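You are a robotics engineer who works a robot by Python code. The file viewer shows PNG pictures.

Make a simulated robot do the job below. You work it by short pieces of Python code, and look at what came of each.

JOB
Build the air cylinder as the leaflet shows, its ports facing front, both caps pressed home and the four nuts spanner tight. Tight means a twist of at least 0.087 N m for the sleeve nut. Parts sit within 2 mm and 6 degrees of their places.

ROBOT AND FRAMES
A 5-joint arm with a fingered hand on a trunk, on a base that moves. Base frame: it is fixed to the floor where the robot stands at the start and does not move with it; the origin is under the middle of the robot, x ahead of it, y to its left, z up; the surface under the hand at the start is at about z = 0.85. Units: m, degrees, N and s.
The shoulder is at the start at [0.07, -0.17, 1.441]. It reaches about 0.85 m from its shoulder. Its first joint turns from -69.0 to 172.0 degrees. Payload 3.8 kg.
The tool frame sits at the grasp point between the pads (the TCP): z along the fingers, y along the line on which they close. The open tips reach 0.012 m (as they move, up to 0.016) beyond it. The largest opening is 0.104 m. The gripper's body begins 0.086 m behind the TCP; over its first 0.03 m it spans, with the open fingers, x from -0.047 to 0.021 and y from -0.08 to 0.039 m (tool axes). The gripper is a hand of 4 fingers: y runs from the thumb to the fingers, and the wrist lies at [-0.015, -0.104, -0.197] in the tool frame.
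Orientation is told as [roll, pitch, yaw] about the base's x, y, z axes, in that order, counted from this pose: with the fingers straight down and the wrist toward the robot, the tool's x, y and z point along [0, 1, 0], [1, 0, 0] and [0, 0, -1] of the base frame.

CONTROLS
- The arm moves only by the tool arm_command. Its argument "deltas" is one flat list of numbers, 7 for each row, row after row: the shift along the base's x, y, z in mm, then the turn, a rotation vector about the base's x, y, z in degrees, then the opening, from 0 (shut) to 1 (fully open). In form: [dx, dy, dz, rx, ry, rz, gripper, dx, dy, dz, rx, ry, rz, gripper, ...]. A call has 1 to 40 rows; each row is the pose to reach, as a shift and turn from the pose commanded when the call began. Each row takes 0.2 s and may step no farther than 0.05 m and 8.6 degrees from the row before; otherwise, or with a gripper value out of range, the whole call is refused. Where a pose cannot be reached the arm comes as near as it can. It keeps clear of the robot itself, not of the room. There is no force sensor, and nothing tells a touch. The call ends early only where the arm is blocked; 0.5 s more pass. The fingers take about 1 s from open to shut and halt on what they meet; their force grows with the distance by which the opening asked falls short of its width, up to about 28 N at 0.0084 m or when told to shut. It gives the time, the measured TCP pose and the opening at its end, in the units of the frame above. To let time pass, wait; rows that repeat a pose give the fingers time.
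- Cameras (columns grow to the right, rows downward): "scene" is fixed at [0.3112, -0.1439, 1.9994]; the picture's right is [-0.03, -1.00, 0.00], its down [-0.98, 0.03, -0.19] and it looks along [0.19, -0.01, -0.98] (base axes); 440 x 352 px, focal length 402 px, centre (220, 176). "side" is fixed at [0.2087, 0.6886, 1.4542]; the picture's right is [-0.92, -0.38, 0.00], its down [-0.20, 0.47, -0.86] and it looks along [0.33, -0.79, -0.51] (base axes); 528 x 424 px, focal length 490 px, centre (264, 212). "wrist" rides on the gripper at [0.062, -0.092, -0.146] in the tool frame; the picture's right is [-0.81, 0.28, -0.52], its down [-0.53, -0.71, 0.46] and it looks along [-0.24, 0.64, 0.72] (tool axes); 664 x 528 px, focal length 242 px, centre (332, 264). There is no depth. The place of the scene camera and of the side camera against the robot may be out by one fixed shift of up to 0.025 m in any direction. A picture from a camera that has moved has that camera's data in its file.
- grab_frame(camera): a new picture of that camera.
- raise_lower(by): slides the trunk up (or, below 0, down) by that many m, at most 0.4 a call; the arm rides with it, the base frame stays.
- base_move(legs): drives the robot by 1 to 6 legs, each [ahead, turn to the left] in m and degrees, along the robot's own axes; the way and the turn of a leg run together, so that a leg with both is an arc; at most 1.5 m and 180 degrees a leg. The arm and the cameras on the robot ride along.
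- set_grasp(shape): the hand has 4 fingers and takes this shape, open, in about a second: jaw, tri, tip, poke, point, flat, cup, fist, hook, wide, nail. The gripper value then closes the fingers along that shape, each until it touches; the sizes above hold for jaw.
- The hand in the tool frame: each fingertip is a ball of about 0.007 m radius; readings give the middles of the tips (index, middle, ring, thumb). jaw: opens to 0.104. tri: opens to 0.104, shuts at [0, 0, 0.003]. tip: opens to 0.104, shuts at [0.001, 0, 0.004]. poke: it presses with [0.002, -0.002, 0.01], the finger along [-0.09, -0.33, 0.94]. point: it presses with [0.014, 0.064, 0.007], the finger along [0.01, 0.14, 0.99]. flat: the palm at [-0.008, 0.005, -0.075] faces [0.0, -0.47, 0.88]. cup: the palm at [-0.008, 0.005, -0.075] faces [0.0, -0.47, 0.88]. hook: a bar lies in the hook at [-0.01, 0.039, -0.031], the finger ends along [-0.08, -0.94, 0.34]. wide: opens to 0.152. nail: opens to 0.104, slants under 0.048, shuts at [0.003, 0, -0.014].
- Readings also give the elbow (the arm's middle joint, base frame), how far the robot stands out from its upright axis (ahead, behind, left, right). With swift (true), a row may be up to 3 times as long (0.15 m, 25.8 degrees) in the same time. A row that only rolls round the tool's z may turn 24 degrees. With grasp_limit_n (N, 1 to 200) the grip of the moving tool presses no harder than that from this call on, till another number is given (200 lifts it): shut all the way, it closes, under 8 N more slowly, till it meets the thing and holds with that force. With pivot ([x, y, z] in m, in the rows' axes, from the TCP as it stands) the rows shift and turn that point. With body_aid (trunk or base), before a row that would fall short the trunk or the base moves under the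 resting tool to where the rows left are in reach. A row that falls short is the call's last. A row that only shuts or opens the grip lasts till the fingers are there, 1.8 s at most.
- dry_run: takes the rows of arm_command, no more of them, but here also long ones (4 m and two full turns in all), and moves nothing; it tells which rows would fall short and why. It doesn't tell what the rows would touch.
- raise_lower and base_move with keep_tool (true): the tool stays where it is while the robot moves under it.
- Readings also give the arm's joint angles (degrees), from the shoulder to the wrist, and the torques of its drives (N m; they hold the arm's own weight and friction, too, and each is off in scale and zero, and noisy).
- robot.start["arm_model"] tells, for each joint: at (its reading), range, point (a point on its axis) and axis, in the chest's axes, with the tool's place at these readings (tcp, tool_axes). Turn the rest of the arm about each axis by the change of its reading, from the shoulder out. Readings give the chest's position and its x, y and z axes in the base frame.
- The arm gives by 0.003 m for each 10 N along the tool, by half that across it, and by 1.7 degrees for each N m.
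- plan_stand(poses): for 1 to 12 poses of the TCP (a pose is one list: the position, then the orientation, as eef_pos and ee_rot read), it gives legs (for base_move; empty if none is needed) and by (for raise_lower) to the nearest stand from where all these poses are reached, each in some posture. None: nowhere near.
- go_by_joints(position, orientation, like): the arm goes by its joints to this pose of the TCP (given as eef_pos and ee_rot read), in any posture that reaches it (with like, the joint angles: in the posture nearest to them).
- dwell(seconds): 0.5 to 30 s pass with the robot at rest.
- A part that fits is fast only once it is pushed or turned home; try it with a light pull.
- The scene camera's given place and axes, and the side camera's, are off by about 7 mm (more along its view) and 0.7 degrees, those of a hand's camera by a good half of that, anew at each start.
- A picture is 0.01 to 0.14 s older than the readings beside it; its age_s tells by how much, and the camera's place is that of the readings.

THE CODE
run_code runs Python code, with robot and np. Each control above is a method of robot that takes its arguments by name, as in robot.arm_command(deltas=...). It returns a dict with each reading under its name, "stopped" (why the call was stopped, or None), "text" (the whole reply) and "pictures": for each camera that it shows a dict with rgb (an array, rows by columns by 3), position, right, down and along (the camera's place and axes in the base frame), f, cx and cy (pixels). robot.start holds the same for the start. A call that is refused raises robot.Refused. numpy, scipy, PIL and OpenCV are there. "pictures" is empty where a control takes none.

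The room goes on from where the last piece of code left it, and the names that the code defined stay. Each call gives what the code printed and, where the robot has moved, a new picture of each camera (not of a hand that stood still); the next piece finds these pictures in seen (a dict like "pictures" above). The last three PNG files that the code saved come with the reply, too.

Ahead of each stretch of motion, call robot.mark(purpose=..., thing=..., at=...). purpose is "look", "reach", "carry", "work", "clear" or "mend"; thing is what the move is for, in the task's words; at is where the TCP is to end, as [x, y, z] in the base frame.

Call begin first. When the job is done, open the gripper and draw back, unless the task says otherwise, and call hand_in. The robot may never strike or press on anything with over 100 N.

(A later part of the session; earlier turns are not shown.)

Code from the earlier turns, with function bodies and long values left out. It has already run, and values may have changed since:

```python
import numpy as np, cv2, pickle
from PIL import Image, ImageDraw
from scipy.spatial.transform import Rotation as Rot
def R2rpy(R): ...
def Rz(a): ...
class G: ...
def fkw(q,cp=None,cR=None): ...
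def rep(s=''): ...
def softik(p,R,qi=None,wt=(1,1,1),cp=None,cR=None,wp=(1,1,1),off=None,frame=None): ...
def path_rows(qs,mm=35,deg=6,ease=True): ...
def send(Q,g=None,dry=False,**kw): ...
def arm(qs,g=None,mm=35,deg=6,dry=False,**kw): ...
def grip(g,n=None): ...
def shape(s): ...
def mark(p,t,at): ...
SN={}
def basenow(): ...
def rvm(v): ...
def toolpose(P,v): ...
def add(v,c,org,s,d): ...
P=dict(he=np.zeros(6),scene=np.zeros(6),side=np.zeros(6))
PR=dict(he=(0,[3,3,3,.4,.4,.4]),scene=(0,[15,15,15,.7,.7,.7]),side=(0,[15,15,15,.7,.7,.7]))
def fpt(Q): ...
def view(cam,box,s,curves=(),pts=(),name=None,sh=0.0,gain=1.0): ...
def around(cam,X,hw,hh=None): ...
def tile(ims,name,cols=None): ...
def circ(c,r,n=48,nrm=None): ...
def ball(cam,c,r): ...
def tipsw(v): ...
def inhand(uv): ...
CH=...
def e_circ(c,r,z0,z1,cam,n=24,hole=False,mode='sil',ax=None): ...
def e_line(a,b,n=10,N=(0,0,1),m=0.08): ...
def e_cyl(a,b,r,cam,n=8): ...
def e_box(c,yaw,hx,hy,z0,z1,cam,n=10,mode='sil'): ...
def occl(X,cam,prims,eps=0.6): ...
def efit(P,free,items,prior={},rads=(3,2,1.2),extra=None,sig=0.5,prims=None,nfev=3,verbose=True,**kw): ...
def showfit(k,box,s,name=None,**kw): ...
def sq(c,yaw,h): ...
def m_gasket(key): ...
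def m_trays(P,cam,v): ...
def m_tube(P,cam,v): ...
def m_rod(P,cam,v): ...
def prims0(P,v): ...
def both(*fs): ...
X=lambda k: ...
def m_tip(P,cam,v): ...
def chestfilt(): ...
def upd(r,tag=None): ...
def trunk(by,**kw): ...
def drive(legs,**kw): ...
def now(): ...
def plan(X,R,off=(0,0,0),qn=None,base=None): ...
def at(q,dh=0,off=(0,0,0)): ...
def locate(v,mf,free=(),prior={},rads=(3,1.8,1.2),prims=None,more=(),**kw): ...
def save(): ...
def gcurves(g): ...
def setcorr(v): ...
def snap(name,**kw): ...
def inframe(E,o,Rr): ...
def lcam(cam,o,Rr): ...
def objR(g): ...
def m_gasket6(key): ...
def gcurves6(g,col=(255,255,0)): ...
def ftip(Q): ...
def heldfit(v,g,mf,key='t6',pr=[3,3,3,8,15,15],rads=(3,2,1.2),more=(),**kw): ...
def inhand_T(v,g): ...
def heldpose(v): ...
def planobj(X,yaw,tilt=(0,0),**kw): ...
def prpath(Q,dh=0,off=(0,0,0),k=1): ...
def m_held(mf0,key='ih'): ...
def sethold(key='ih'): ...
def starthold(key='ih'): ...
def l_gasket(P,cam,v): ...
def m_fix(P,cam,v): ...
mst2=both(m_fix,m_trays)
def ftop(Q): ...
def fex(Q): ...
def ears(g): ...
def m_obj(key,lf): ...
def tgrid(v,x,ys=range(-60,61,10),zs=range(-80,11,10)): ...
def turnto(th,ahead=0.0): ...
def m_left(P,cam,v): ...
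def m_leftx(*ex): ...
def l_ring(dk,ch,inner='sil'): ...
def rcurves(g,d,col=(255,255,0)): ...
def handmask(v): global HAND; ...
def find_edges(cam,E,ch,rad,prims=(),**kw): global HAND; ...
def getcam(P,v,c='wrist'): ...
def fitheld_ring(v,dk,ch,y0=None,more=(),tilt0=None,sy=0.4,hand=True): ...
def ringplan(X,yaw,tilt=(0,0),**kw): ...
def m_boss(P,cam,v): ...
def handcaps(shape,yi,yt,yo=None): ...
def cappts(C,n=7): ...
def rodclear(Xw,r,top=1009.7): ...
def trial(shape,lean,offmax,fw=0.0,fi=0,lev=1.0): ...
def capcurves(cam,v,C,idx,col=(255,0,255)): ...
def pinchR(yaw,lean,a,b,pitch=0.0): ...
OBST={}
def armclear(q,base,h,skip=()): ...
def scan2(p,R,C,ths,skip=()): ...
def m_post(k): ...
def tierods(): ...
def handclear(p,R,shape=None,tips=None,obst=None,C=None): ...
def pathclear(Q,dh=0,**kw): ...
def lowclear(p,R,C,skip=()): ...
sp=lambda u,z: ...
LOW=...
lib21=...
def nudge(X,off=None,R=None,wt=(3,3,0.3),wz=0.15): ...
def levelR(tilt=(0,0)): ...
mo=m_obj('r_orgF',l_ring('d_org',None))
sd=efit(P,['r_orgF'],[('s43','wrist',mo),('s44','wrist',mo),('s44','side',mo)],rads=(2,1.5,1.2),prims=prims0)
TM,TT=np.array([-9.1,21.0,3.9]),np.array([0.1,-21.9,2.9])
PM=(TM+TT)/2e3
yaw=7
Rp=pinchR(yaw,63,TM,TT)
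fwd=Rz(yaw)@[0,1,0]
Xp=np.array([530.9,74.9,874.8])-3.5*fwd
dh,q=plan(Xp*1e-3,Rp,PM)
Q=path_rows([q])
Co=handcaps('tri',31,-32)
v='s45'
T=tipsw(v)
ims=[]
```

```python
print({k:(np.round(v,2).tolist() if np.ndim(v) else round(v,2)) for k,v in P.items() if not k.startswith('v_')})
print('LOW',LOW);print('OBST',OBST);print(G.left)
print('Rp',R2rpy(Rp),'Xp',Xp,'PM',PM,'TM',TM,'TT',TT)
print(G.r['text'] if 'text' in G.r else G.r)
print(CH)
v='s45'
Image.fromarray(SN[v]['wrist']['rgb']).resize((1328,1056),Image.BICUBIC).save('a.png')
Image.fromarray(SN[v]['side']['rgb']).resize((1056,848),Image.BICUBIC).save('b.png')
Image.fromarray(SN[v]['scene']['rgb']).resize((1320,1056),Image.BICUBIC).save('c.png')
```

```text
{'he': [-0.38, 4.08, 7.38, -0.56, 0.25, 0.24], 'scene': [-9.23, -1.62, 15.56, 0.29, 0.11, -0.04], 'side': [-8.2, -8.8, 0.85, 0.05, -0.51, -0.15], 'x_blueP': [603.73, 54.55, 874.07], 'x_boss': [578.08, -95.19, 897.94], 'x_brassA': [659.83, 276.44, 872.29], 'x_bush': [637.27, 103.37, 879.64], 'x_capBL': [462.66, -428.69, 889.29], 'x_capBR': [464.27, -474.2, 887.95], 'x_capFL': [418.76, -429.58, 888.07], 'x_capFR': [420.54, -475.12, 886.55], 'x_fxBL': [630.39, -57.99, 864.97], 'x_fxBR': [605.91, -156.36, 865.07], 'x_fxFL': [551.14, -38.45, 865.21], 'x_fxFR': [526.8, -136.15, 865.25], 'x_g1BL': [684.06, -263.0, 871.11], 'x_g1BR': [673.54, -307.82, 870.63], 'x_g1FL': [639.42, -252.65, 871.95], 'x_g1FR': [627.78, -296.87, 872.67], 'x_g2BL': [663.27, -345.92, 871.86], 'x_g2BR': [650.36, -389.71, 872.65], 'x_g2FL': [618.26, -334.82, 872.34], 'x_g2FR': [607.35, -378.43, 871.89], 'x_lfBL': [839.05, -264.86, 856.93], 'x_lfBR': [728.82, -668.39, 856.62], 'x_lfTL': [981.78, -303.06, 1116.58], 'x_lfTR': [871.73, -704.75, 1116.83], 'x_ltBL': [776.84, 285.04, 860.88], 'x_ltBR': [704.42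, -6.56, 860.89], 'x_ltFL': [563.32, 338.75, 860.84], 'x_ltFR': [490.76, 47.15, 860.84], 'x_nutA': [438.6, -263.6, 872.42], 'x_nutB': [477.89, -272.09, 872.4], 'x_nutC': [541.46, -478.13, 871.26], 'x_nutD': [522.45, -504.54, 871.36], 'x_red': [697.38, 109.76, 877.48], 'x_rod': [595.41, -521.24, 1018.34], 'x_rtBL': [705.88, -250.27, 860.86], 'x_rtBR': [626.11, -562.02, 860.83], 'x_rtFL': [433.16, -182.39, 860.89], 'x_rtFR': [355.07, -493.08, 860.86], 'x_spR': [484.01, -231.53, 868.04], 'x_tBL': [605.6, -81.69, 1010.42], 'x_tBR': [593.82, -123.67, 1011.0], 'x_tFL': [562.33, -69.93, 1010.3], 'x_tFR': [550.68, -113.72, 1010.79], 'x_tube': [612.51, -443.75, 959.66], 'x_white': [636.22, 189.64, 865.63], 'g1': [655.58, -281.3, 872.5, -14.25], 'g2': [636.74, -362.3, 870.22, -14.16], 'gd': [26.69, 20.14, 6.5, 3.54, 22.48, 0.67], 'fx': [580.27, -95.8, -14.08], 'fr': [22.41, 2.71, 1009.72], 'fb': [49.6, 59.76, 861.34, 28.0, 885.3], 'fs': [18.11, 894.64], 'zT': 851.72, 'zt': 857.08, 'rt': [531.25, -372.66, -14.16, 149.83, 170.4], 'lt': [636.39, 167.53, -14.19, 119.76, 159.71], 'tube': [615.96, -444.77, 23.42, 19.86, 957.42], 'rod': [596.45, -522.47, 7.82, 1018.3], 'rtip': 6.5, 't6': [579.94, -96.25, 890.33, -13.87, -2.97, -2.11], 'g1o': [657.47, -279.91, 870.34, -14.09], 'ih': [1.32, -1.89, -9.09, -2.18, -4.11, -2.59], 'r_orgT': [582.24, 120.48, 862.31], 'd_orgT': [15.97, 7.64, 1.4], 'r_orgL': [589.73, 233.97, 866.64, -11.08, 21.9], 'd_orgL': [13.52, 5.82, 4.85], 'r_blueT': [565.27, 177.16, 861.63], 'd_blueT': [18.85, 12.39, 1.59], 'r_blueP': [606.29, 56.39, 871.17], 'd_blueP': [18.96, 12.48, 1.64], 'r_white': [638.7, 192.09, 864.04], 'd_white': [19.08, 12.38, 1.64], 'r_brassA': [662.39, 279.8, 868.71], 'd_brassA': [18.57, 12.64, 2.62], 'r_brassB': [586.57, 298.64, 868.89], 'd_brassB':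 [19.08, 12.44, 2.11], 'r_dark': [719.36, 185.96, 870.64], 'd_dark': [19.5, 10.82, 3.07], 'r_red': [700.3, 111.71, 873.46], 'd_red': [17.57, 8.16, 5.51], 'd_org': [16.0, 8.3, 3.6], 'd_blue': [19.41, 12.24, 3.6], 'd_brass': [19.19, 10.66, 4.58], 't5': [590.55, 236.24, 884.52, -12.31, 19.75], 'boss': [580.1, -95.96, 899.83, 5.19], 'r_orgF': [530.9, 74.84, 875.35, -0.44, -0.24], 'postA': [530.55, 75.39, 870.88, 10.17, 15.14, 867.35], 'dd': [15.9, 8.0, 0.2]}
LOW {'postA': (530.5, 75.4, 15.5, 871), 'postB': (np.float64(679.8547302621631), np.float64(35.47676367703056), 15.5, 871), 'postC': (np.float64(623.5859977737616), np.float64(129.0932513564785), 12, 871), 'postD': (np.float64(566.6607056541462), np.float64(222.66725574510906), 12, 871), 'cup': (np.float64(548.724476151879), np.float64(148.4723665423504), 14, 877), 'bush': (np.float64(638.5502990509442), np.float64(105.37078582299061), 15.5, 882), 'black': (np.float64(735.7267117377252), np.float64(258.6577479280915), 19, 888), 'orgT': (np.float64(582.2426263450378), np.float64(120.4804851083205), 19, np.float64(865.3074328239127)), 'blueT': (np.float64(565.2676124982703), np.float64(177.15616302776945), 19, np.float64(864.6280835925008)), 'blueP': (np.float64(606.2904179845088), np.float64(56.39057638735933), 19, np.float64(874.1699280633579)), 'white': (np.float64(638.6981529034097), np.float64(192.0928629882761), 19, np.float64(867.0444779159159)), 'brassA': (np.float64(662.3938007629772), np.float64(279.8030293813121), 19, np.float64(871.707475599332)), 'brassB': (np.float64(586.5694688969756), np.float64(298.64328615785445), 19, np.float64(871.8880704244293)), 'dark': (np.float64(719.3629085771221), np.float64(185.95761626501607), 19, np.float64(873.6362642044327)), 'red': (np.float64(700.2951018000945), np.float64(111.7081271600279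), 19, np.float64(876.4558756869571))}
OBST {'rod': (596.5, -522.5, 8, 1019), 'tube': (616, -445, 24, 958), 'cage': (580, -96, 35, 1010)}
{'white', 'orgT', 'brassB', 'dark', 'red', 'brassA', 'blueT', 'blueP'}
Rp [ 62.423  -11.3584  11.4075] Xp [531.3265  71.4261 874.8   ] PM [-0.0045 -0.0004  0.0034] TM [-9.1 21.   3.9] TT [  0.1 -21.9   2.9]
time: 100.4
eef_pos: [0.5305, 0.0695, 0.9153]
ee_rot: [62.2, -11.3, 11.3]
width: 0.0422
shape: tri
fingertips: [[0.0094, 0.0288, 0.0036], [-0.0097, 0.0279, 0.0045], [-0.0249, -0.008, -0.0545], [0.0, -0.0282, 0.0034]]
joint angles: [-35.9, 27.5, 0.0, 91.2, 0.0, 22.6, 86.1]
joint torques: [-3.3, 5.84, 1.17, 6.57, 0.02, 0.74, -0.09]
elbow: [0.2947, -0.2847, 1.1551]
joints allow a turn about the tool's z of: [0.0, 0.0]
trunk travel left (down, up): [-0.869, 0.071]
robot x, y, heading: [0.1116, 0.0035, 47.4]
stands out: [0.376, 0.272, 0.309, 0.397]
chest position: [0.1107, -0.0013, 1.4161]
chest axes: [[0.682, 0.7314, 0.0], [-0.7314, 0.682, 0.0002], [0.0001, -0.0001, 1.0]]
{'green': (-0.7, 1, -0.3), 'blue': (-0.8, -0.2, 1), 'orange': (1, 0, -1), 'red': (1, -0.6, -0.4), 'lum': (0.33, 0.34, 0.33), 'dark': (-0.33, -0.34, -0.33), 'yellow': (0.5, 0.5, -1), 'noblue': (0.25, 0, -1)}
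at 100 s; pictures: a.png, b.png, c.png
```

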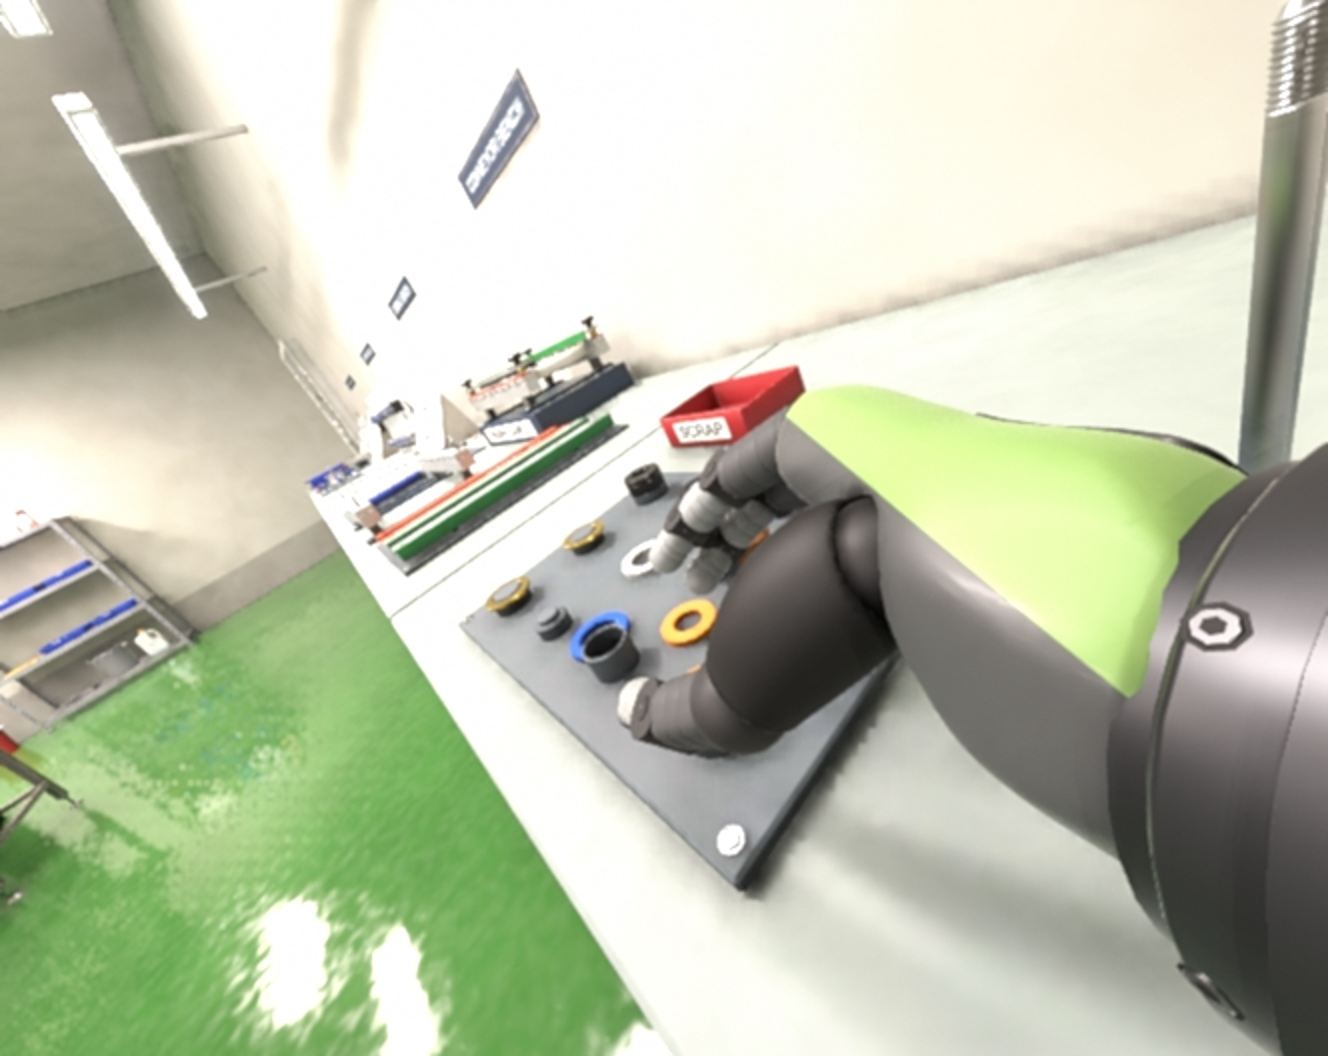

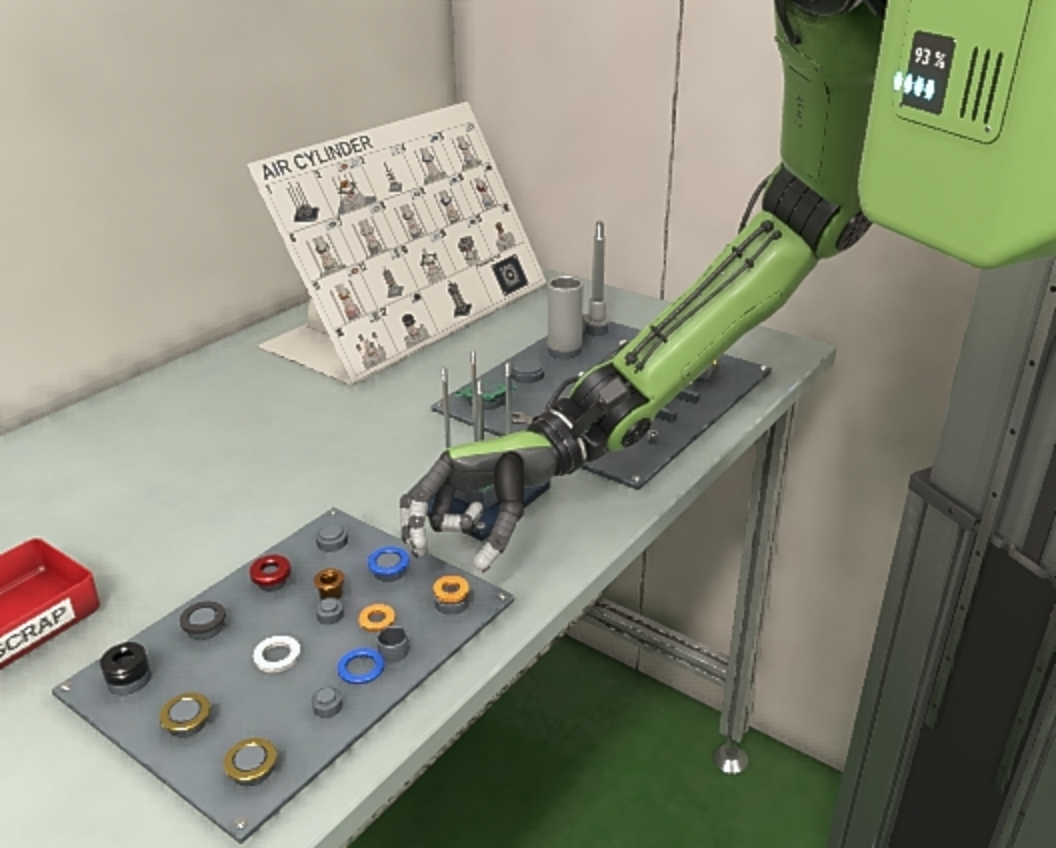

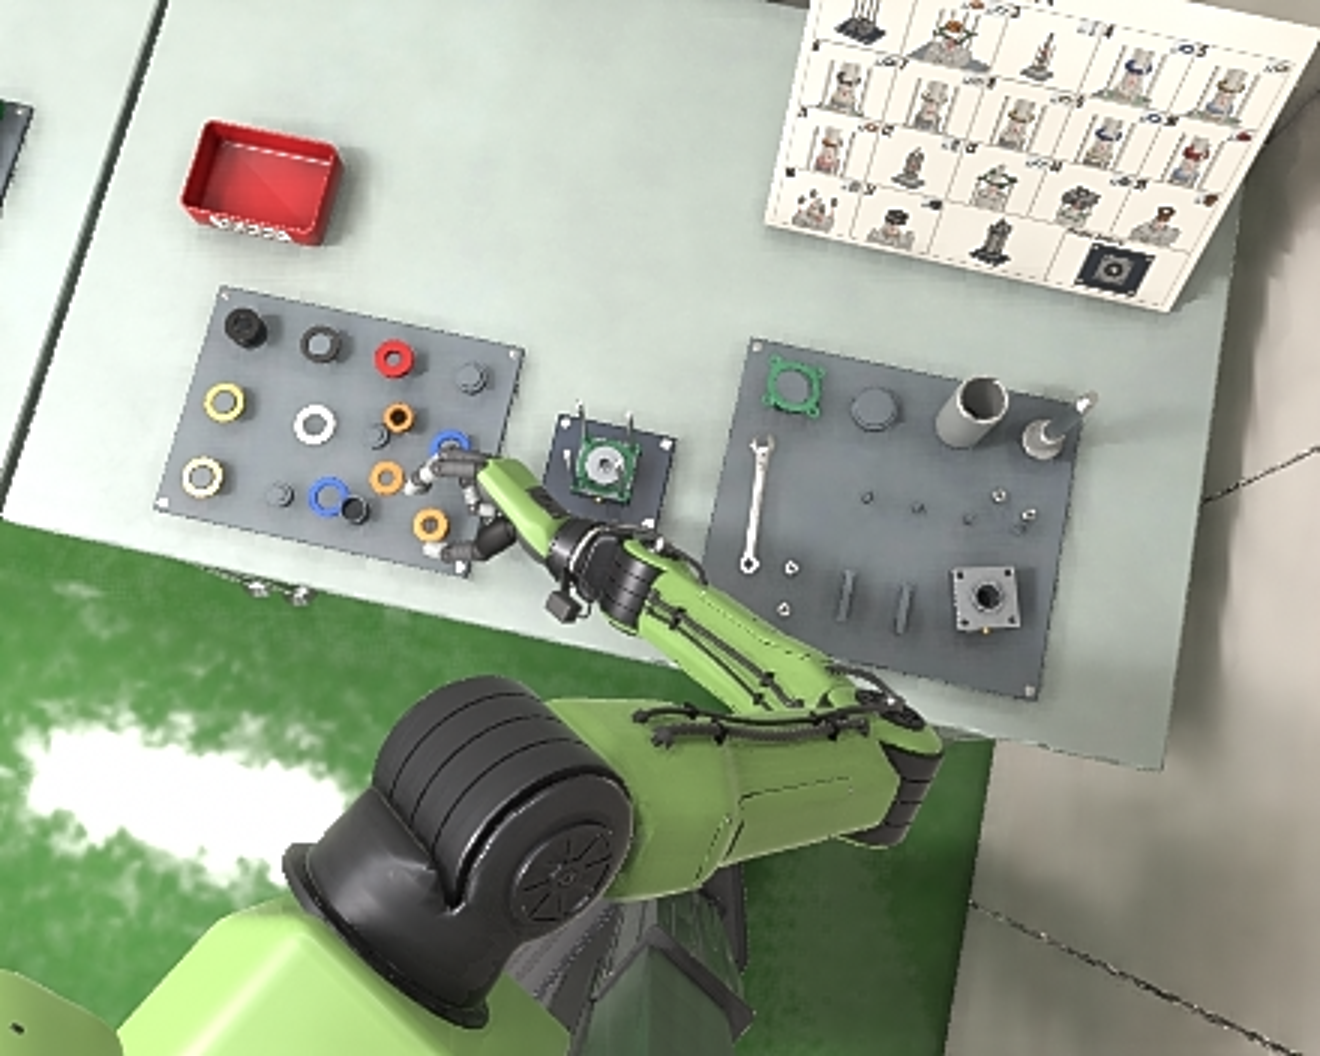

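```python
p,R=now(); pl=p+[0,0,-0.0348]
Cn=handcaps('tri',28.5,-28.2)
print(lowclear(pl,R,Cn,skip=('postA',)),lowclear(pl,R,Cn),handclear(pl,R,C=Cn),armclear(G.q,basenow(),G.hc-0.0348))
ok=lowclear(pl,R,Cn,skip=('postA',))[0][0]>1 and armclear(G.q,basenow(),G.hc-0.0348)[0]>5
print(ok)
if ok:
    mark('mend','bumper',pl); trunk(-0.0348); rep()
    o=snap('s46'); o['built']=1
    print(tipsw('s46')*1e3)
    ims=[]
    for cn,hw,s in (('wrist',70,6),('side',35,12),('scene',28,15)):
        c=getcam(P,'s46',cn); ims.append(view(c,around(c,np.array(P['r_orgF'][:3])*1e-3,hw),s))
    tile(ims[:2],'a.png'); ims[2].save('b.png')
```

```text
[(5.1, 'ltray', 7), (10.8, 'blueP', 4)] [(5.1, 'ltray', 7), (5.4, 'postA', 9)] ((29.3, 1, 14), 864.6) (16, 'wrist', 'table')
True
 t101.5 p [0.5311 0.0702 0.8811] rpy [ 62.1 -11.3  11.4] w0.0435 h1.3816 base [ 0.1116  0.0035 47.4   ] | meas-model mm [ 0.7  0.3 -0.1] deg [-0.1  0.1  0. ]
[[555.7378  82.5447 893.1163]
 [560.6582  74.5065 877.541 ]
 [534.3405   9.4642 882.7364]
 [501.5904  66.9576 874.1367]]
at 101 s; pictures: scene, wrist, side, a.png, b.png
```

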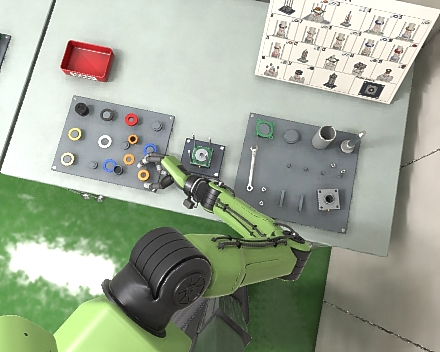

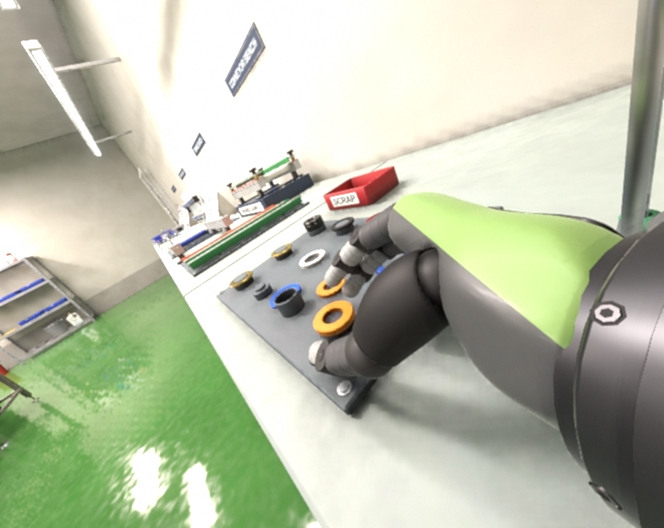

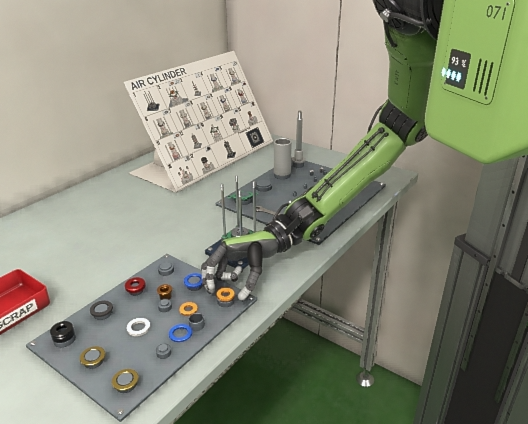

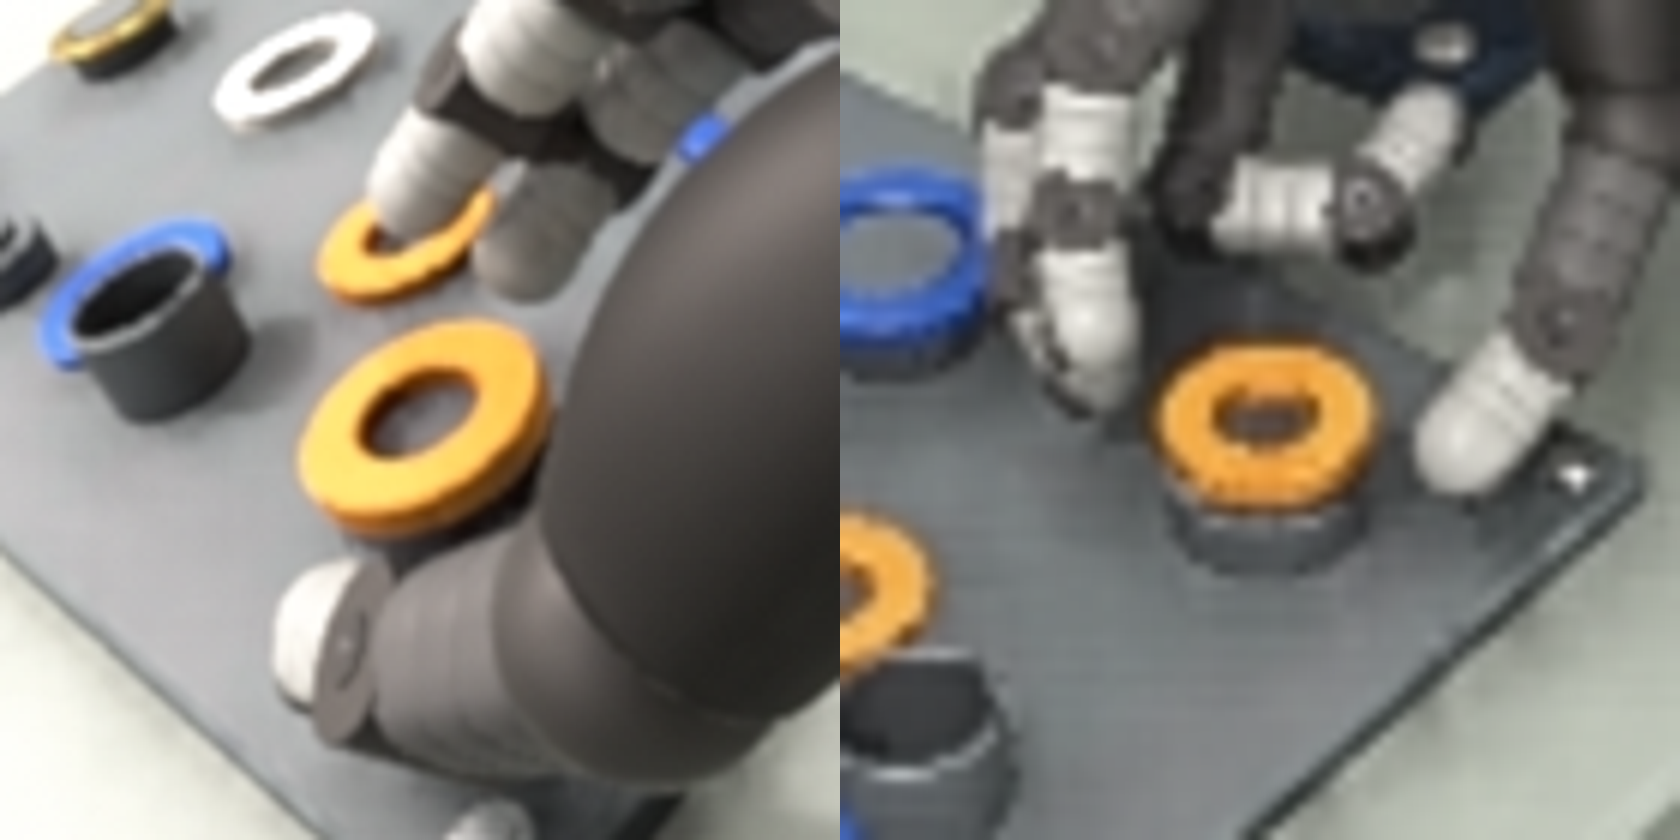

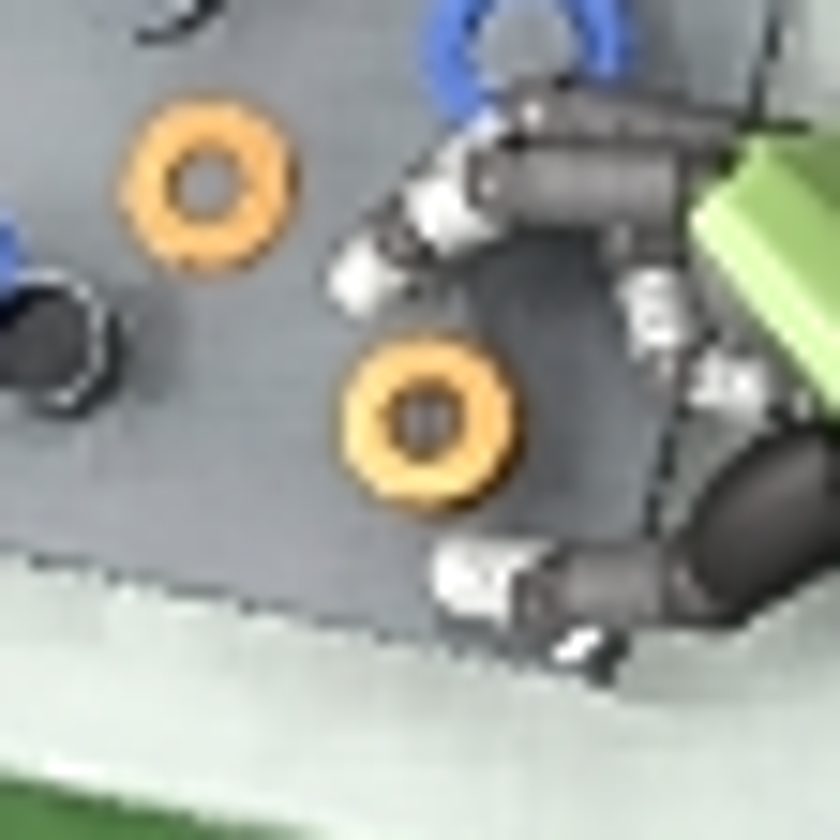

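```python
v='s46'
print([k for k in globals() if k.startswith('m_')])
mo=m_obj('r_orgF',l_ring('d_org',None))
try:
    locate(v,both(m_leftx(),m_trays,mo))
except Exception as e: print('err',e)
setcorr(v)
T=tipsw(v); print(T*1e3)
p,R=toolpose(P,v); print('closed tips',p*1e3+R@TM,p*1e3+R@TT, 'ring',P['r_orgF'])
ims=[]
for cn,hw,s in (('wrist',70,6),('side',28,15),('scene',28,15)):
    c=getcam(P,v,cn); ims.append(view(c,around(c,np.array(P['r_orgF'][:3])*1e-3,hw),s,curves=rcurves(P['r_orgF'],P['d_org'],(0,255,255))+[ball(c,t,0.0065) for t in T]))
tile(ims[:2],'a.png'); ims[2].save('b.png')
```

```text
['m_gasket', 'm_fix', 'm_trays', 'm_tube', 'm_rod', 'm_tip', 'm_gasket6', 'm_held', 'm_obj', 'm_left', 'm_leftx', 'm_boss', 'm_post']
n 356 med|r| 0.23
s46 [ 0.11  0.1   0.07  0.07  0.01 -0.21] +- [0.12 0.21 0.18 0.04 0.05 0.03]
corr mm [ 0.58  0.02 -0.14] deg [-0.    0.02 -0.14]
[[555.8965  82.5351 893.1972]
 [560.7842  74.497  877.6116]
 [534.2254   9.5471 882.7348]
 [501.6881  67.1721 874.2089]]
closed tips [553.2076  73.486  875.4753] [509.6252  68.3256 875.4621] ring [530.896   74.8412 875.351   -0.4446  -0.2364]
at 101 s; pictures: a.png, b.png
```

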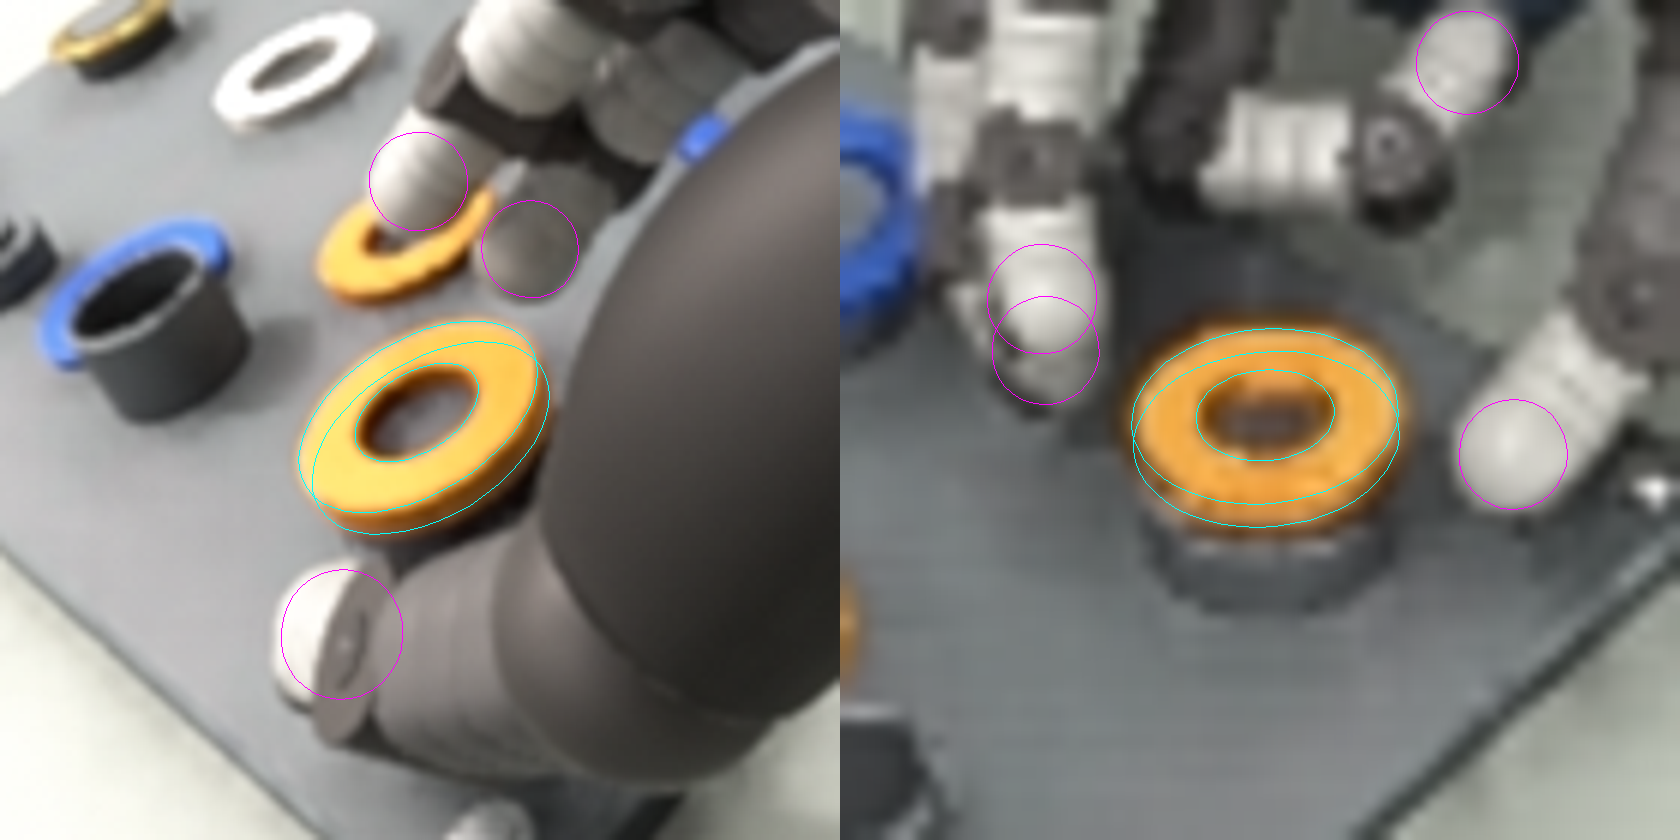

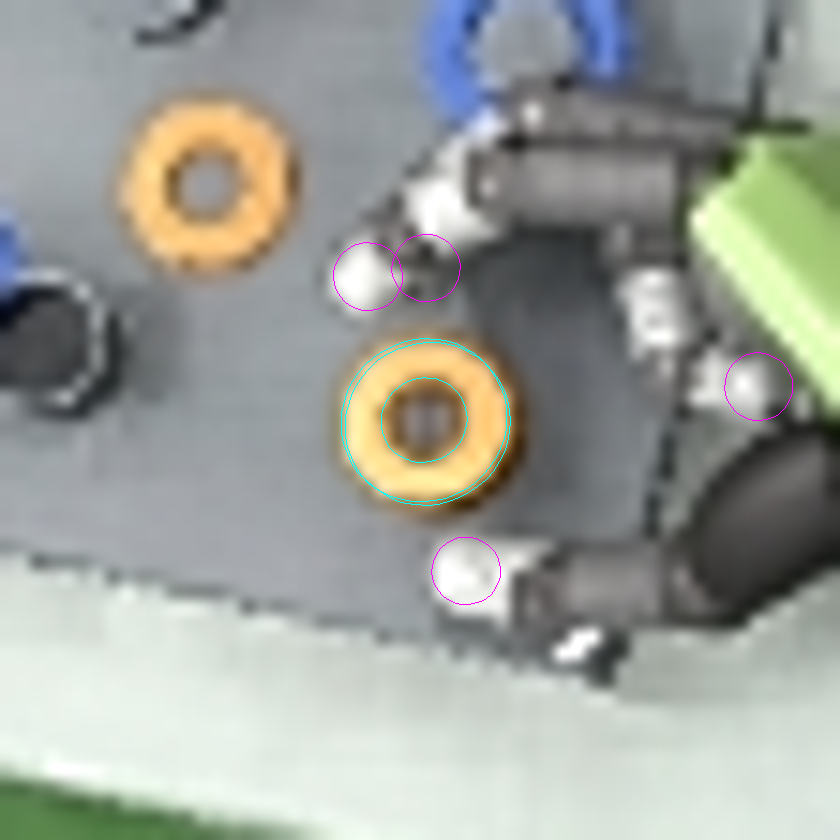

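```python
mark('mend','bumper',now()[0]); grip(0.23,2); rep(); print(G.tips*1e3)
v='s47'; o=snap(v); o['built']=1
locate(v,both(m_leftx(),m_trays))
P['t5']=np.array(P['r_orgF']); mo=m_obj('t5',l_ring('d_org',None))
efit(P,['t5'],[(v,'wrist',mo),(v,'side',mo),(v,'scene',mo)],prior=dict(t5=(P['t5'].copy(),[2,2,1,10,10])),hand=False); print(P['t5'])
T=tipsw(v); print(T*1e3)
ims=[]
for cn,hw,s in (('wrist',70,6),('side',28,15),('scene',28,15)):
    c=getcam(P,v,cn); ims.append(view(c,around(c,np.array(P['r_orgF'][:3])*1e-3,hw),s,curves=rcurves(P['t5'],P['d_org'],(0,255,255))))
tile(ims[:2],'a.png'); ims[2].save('b.png')
```

```text
t102.8 p [0.5313 0.07   0.8809] rpy [ 62.1 -11.3  11.4] w0.0257 h1.3816 base [ 0.1116  0.0035 47.4   ] | meas-model mm [ 0.9  0.1 -0.3] deg [-0.1  0.1  0. ]
[[  8.5  15.9   3.5]
 [ -9.6  21.    4.5]
 [-25.   -7.  -58.6]
 [  0.4 -21.2   3.3]]
n 298 med|r| 0.25
s47 [ 0.09  0.03  0.08  0.03  0.   -0.18] +- [0.13 0.29 0.23 0.05 0.05 0.04]
n 148 med|r| 0.23
[530.6802  74.9089 876.0014  -0.1207   2.0208]
[[543.9136  79.3461 889.714 ]
 [553.4749  73.5353 874.5669]
 [535.7723   5.7911 884.5718]
 [510.3757  68.6453 875.4745]]
at 103 s; pictures: scene, wrist, side, a.png, b.png
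```

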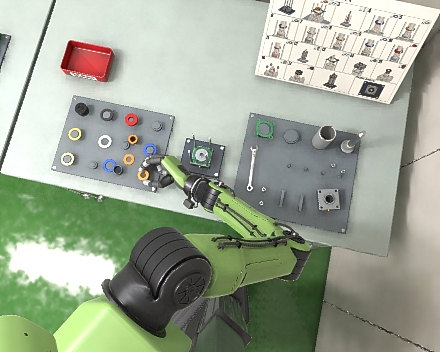

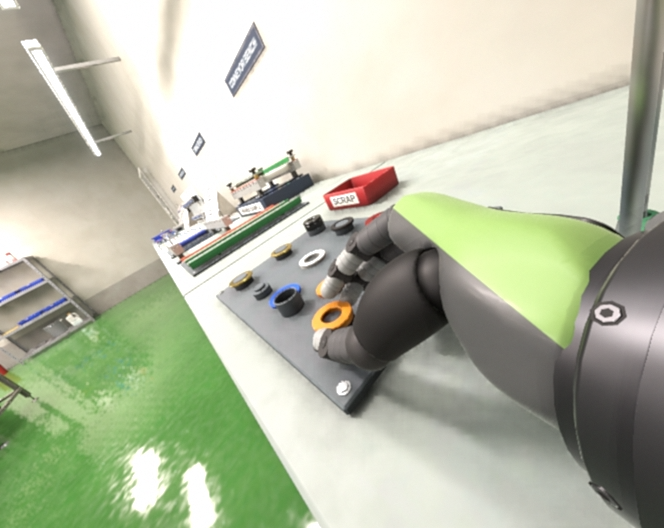

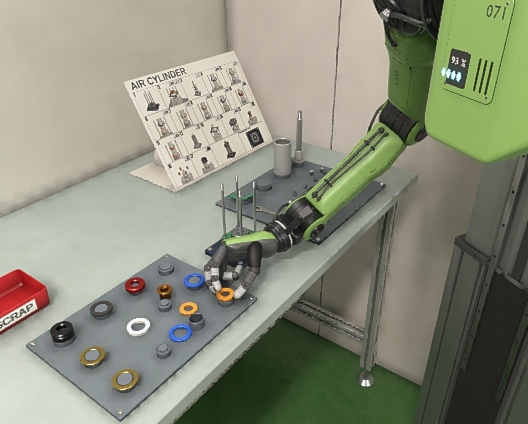

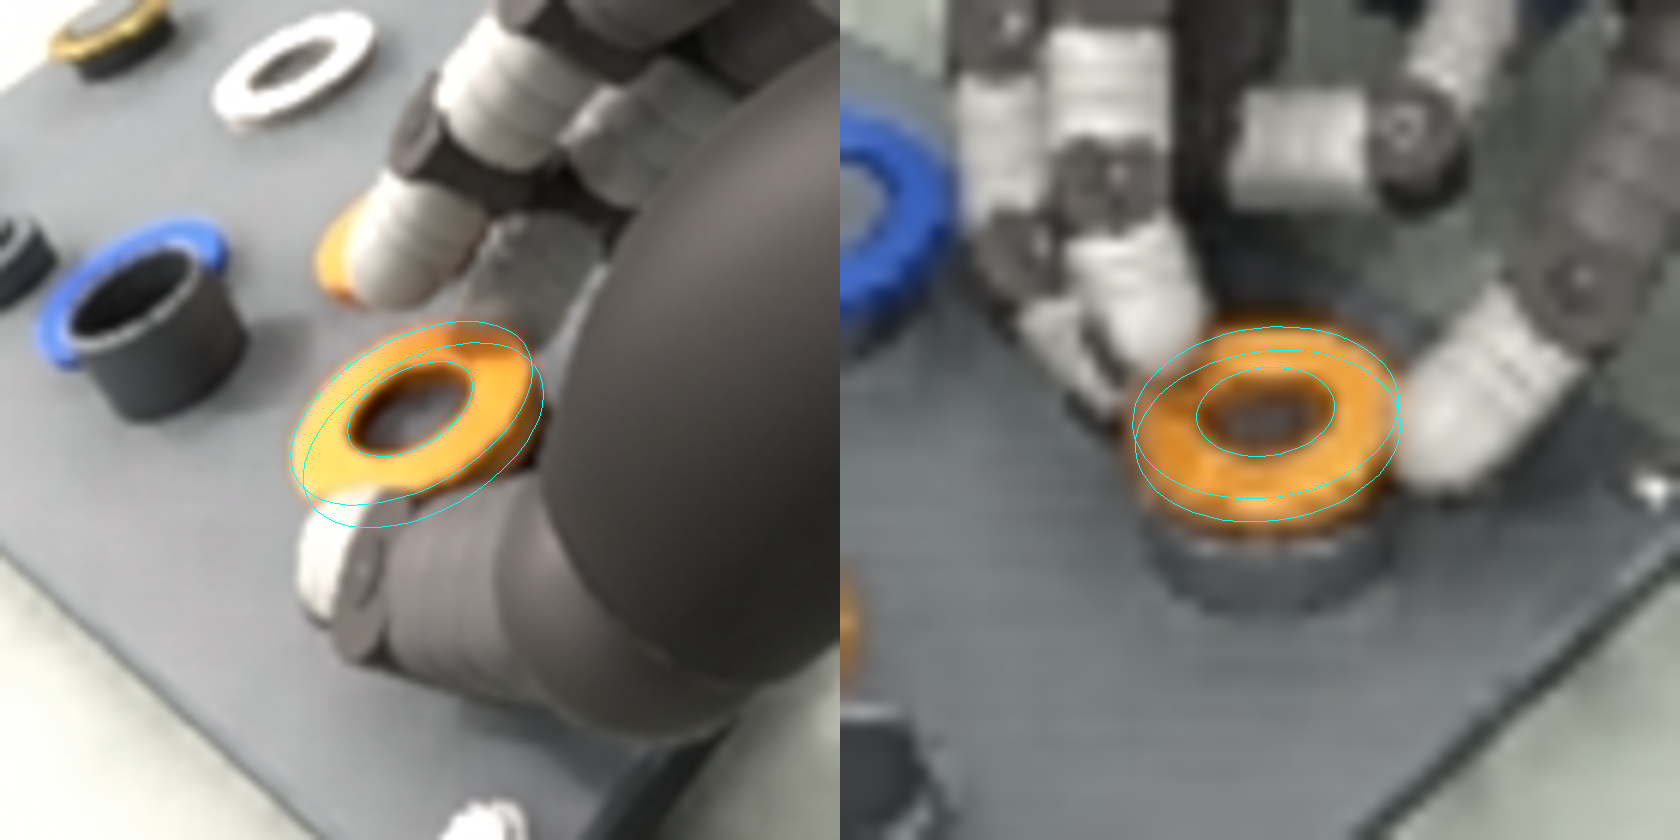

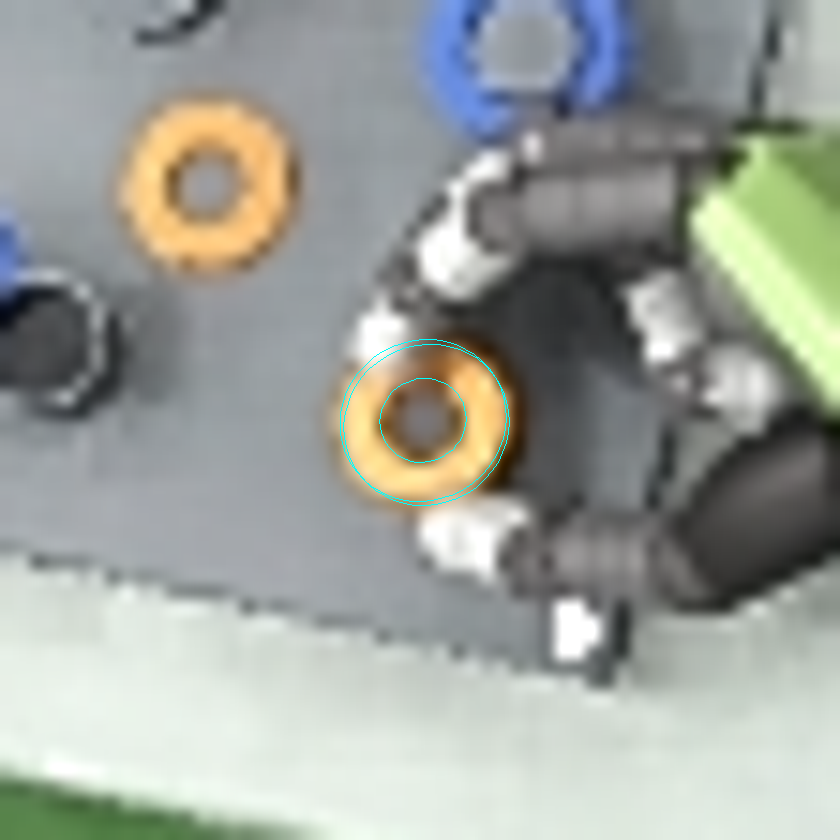

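```python
setcorr('s47'); G.ho,G.hR=inhand_T('s47',np.r_[P['t5'][:3],0,P['t5'][3:]]); starthold()
mark('carry','bumper',now()[0]+[0,0,0.09]); trunk(0.09); rep(); print(G.tips*1e3)
v='s48'; o=snap(v); o['built']=1
locate(v,both(m_leftx(),m_trays,m_fix)); setcorr(v)
exec('''
def fitheld(v,lf,cams=('wrist','side','scene'),sd=(1.5,1.5,1.5,10,10,10),hand=False,rads=(2.5,1.8,1.2),more=()):
    mh=m_held(lf); s=efit(P,['ih'],[(v,c,mh) for c in cams]+[(a,b,mh) for a,b in more],prior=dict(ih=(P['ih'].copy(),list(sd))),rads=rads,prims=G.prims,hand=hand); sethold()
    print('ih',P['ih'].round(2),'+-',s['ih'].round(2),'pose',heldpose(v).round(1))
def show3(v,X,curves=(),hw=(70,28,28),pts=(),**kw):
    ims=[]
    for cn,h in zip(('wrist','side','scene'),hw):
        c=getcam(P,v,cn); ims.append(view(c,around(c,np.array(X[:3])*1e-3,h),300/h,curves=curves,pts=pts,**kw))
    tile(ims,'a.png')
''',globals())
fitheld(v,l_ring('d_org',None))
hp=heldpose(v); show3(v,hp,rcurves(hp,P['d_org'],(0,255,255)))
```

```text
corr mm [ 0.78 -0.25 -0.34] deg [-0.05  0.01 -0.11]
 t104.4 p [0.531  0.0699 0.9709] rpy [ 62.1 -11.3  11.3] w0.0233 h1.4716 base [ 0.1116  0.0035 47.4   ] | meas-model mm [ 0.6  0.1 -0.3] deg [-0.1  0.1 -0.1]
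[[  8.5  15.9   3.5]
 [ -8.7  18.3   4.1]
 [-25.7  -5.8 -58.1]
 [ -0.1 -22.6   2.8]]
n 215 med|r| 0.18
s48 [ 0.03 -0.54  0.21  0.11 -0.1  -0.03] +- [0.18 0.14 0.32 0.06 0.07 0.04]
corr mm [ 0.86 -0.15 -0.8 ] deg [-0.04 -0.07 -0.13]
n 151 med|r| 0.27
ih [-1.92 -1.16  7.89 -1.31 -1.21 -0.2 ] +- [0.1  0.12 0.15 3.98 1.03 1.87] pose [530.   75.6 964.9  -1.3  -0.9   1. ]
at 104 s; pictures: scene, wrist, side, a.png
```

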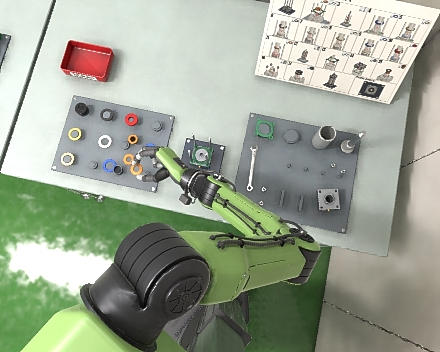

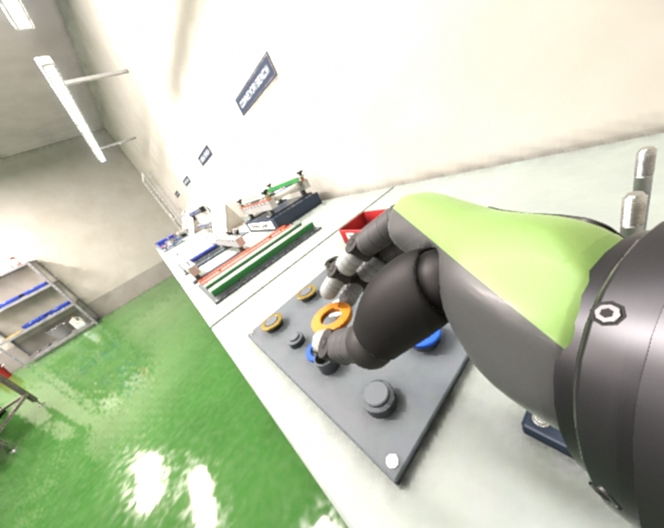

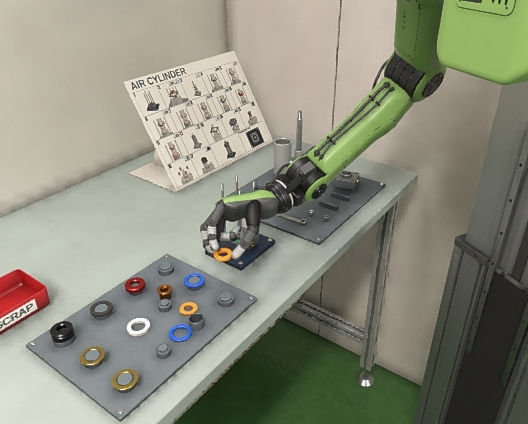

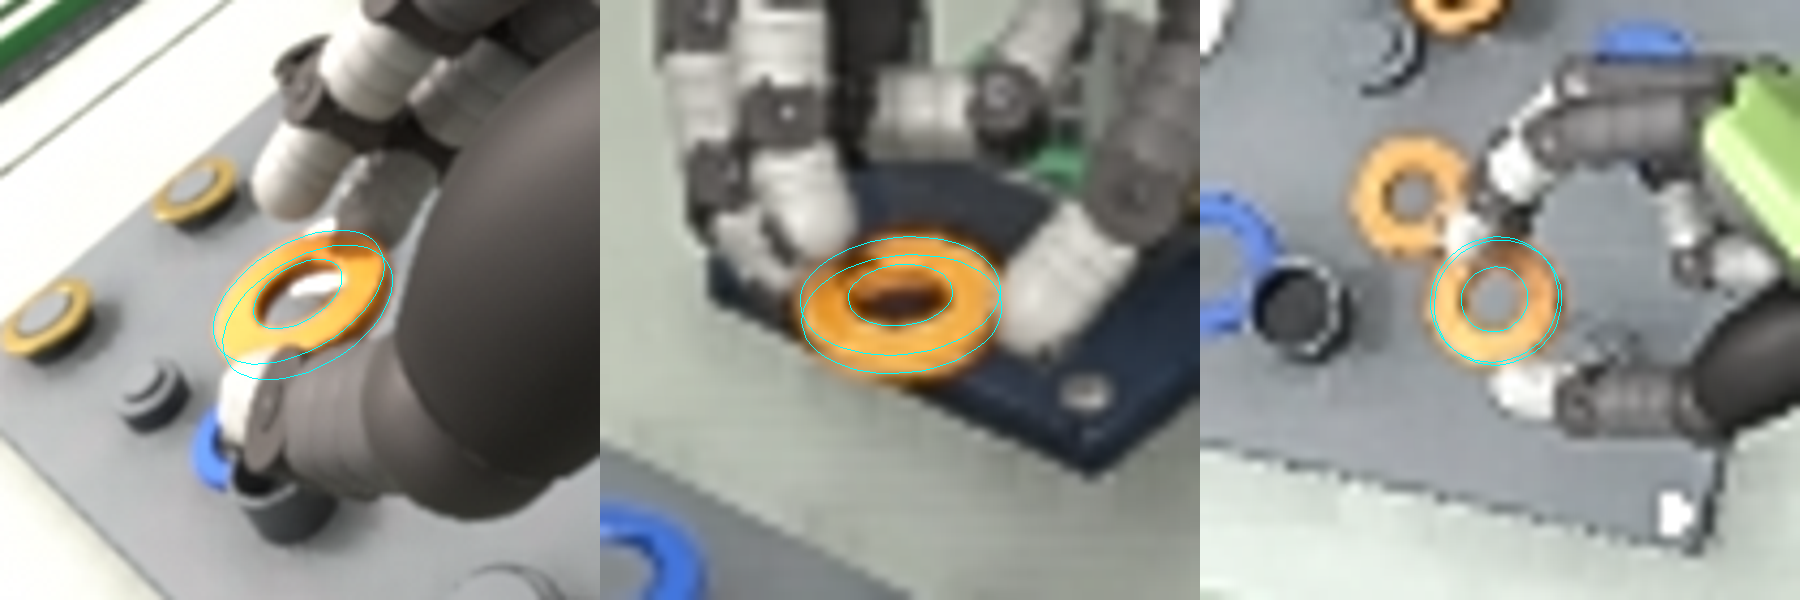

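```python
print('start ih',PR['ih'][0].round(2))
upd(robot.dwell(seconds=1.0)); print(G.tips*1e3,G.w)
v='s49'; o=snap(v); o['built']=1; P['v_s49']=P['v_s48'].copy()
a=SN['s48']['wrist']['rgb'].astype(np.float32); b=SN['s49']['wrist']['rgb'].astype(np.float32)
def og(a): return np.clip(a[...,0]-a[...,2],0,255)[295:345,305:360].astype(np.float32)
print(cv2.phaseCorrelate(og(a),og(b)))
for im in (SN['s47']['wrist']['rgb'].astype(np.float32),a,b):
    w=np.clip(og(im)-60,0,None); yy,xx=np.mgrid[:w.shape[0],:w.shape[1]]; print((w*xx).sum()/w.sum(),(w*yy).sum()/w.sum(),w.sum())
fitheld(v,l_ring('d_org',None),cams=('wrist',))
tile([view(getcam(P,k),(280,250,400,380),5) for k in ('s47','s48','s49')],'a.png')
```

```text
start ih [-1.81 -0.37  6.93  0.    0.    0.  ]
[[  8.5  15.9   3.5]
 [ -8.7  18.3   4.1]
 [-25.   -7.4 -57.4]
 [ -0.1 -22.6   2.8]] 0.023
((-0.0013353586720690203, 0.14045722625791868), 0.9966878741582235)
28.549106368211 19.6440048585806 57630.0
27.931087786259543 20.504484732824427 52400.0
28.02498378914445 20.422130678567342 52434.0
n 47 med|r| 0.23
ih [-2.07 -0.92  8.1   0.94  0.07 -0.88] +- [0.42 0.58 0.95 7.14 2.1  3.95] pose [530.   75.9 964.8   1.2  -0.3   1.6]
at 105 s; pictures: scene, wrist, side, a.png
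```

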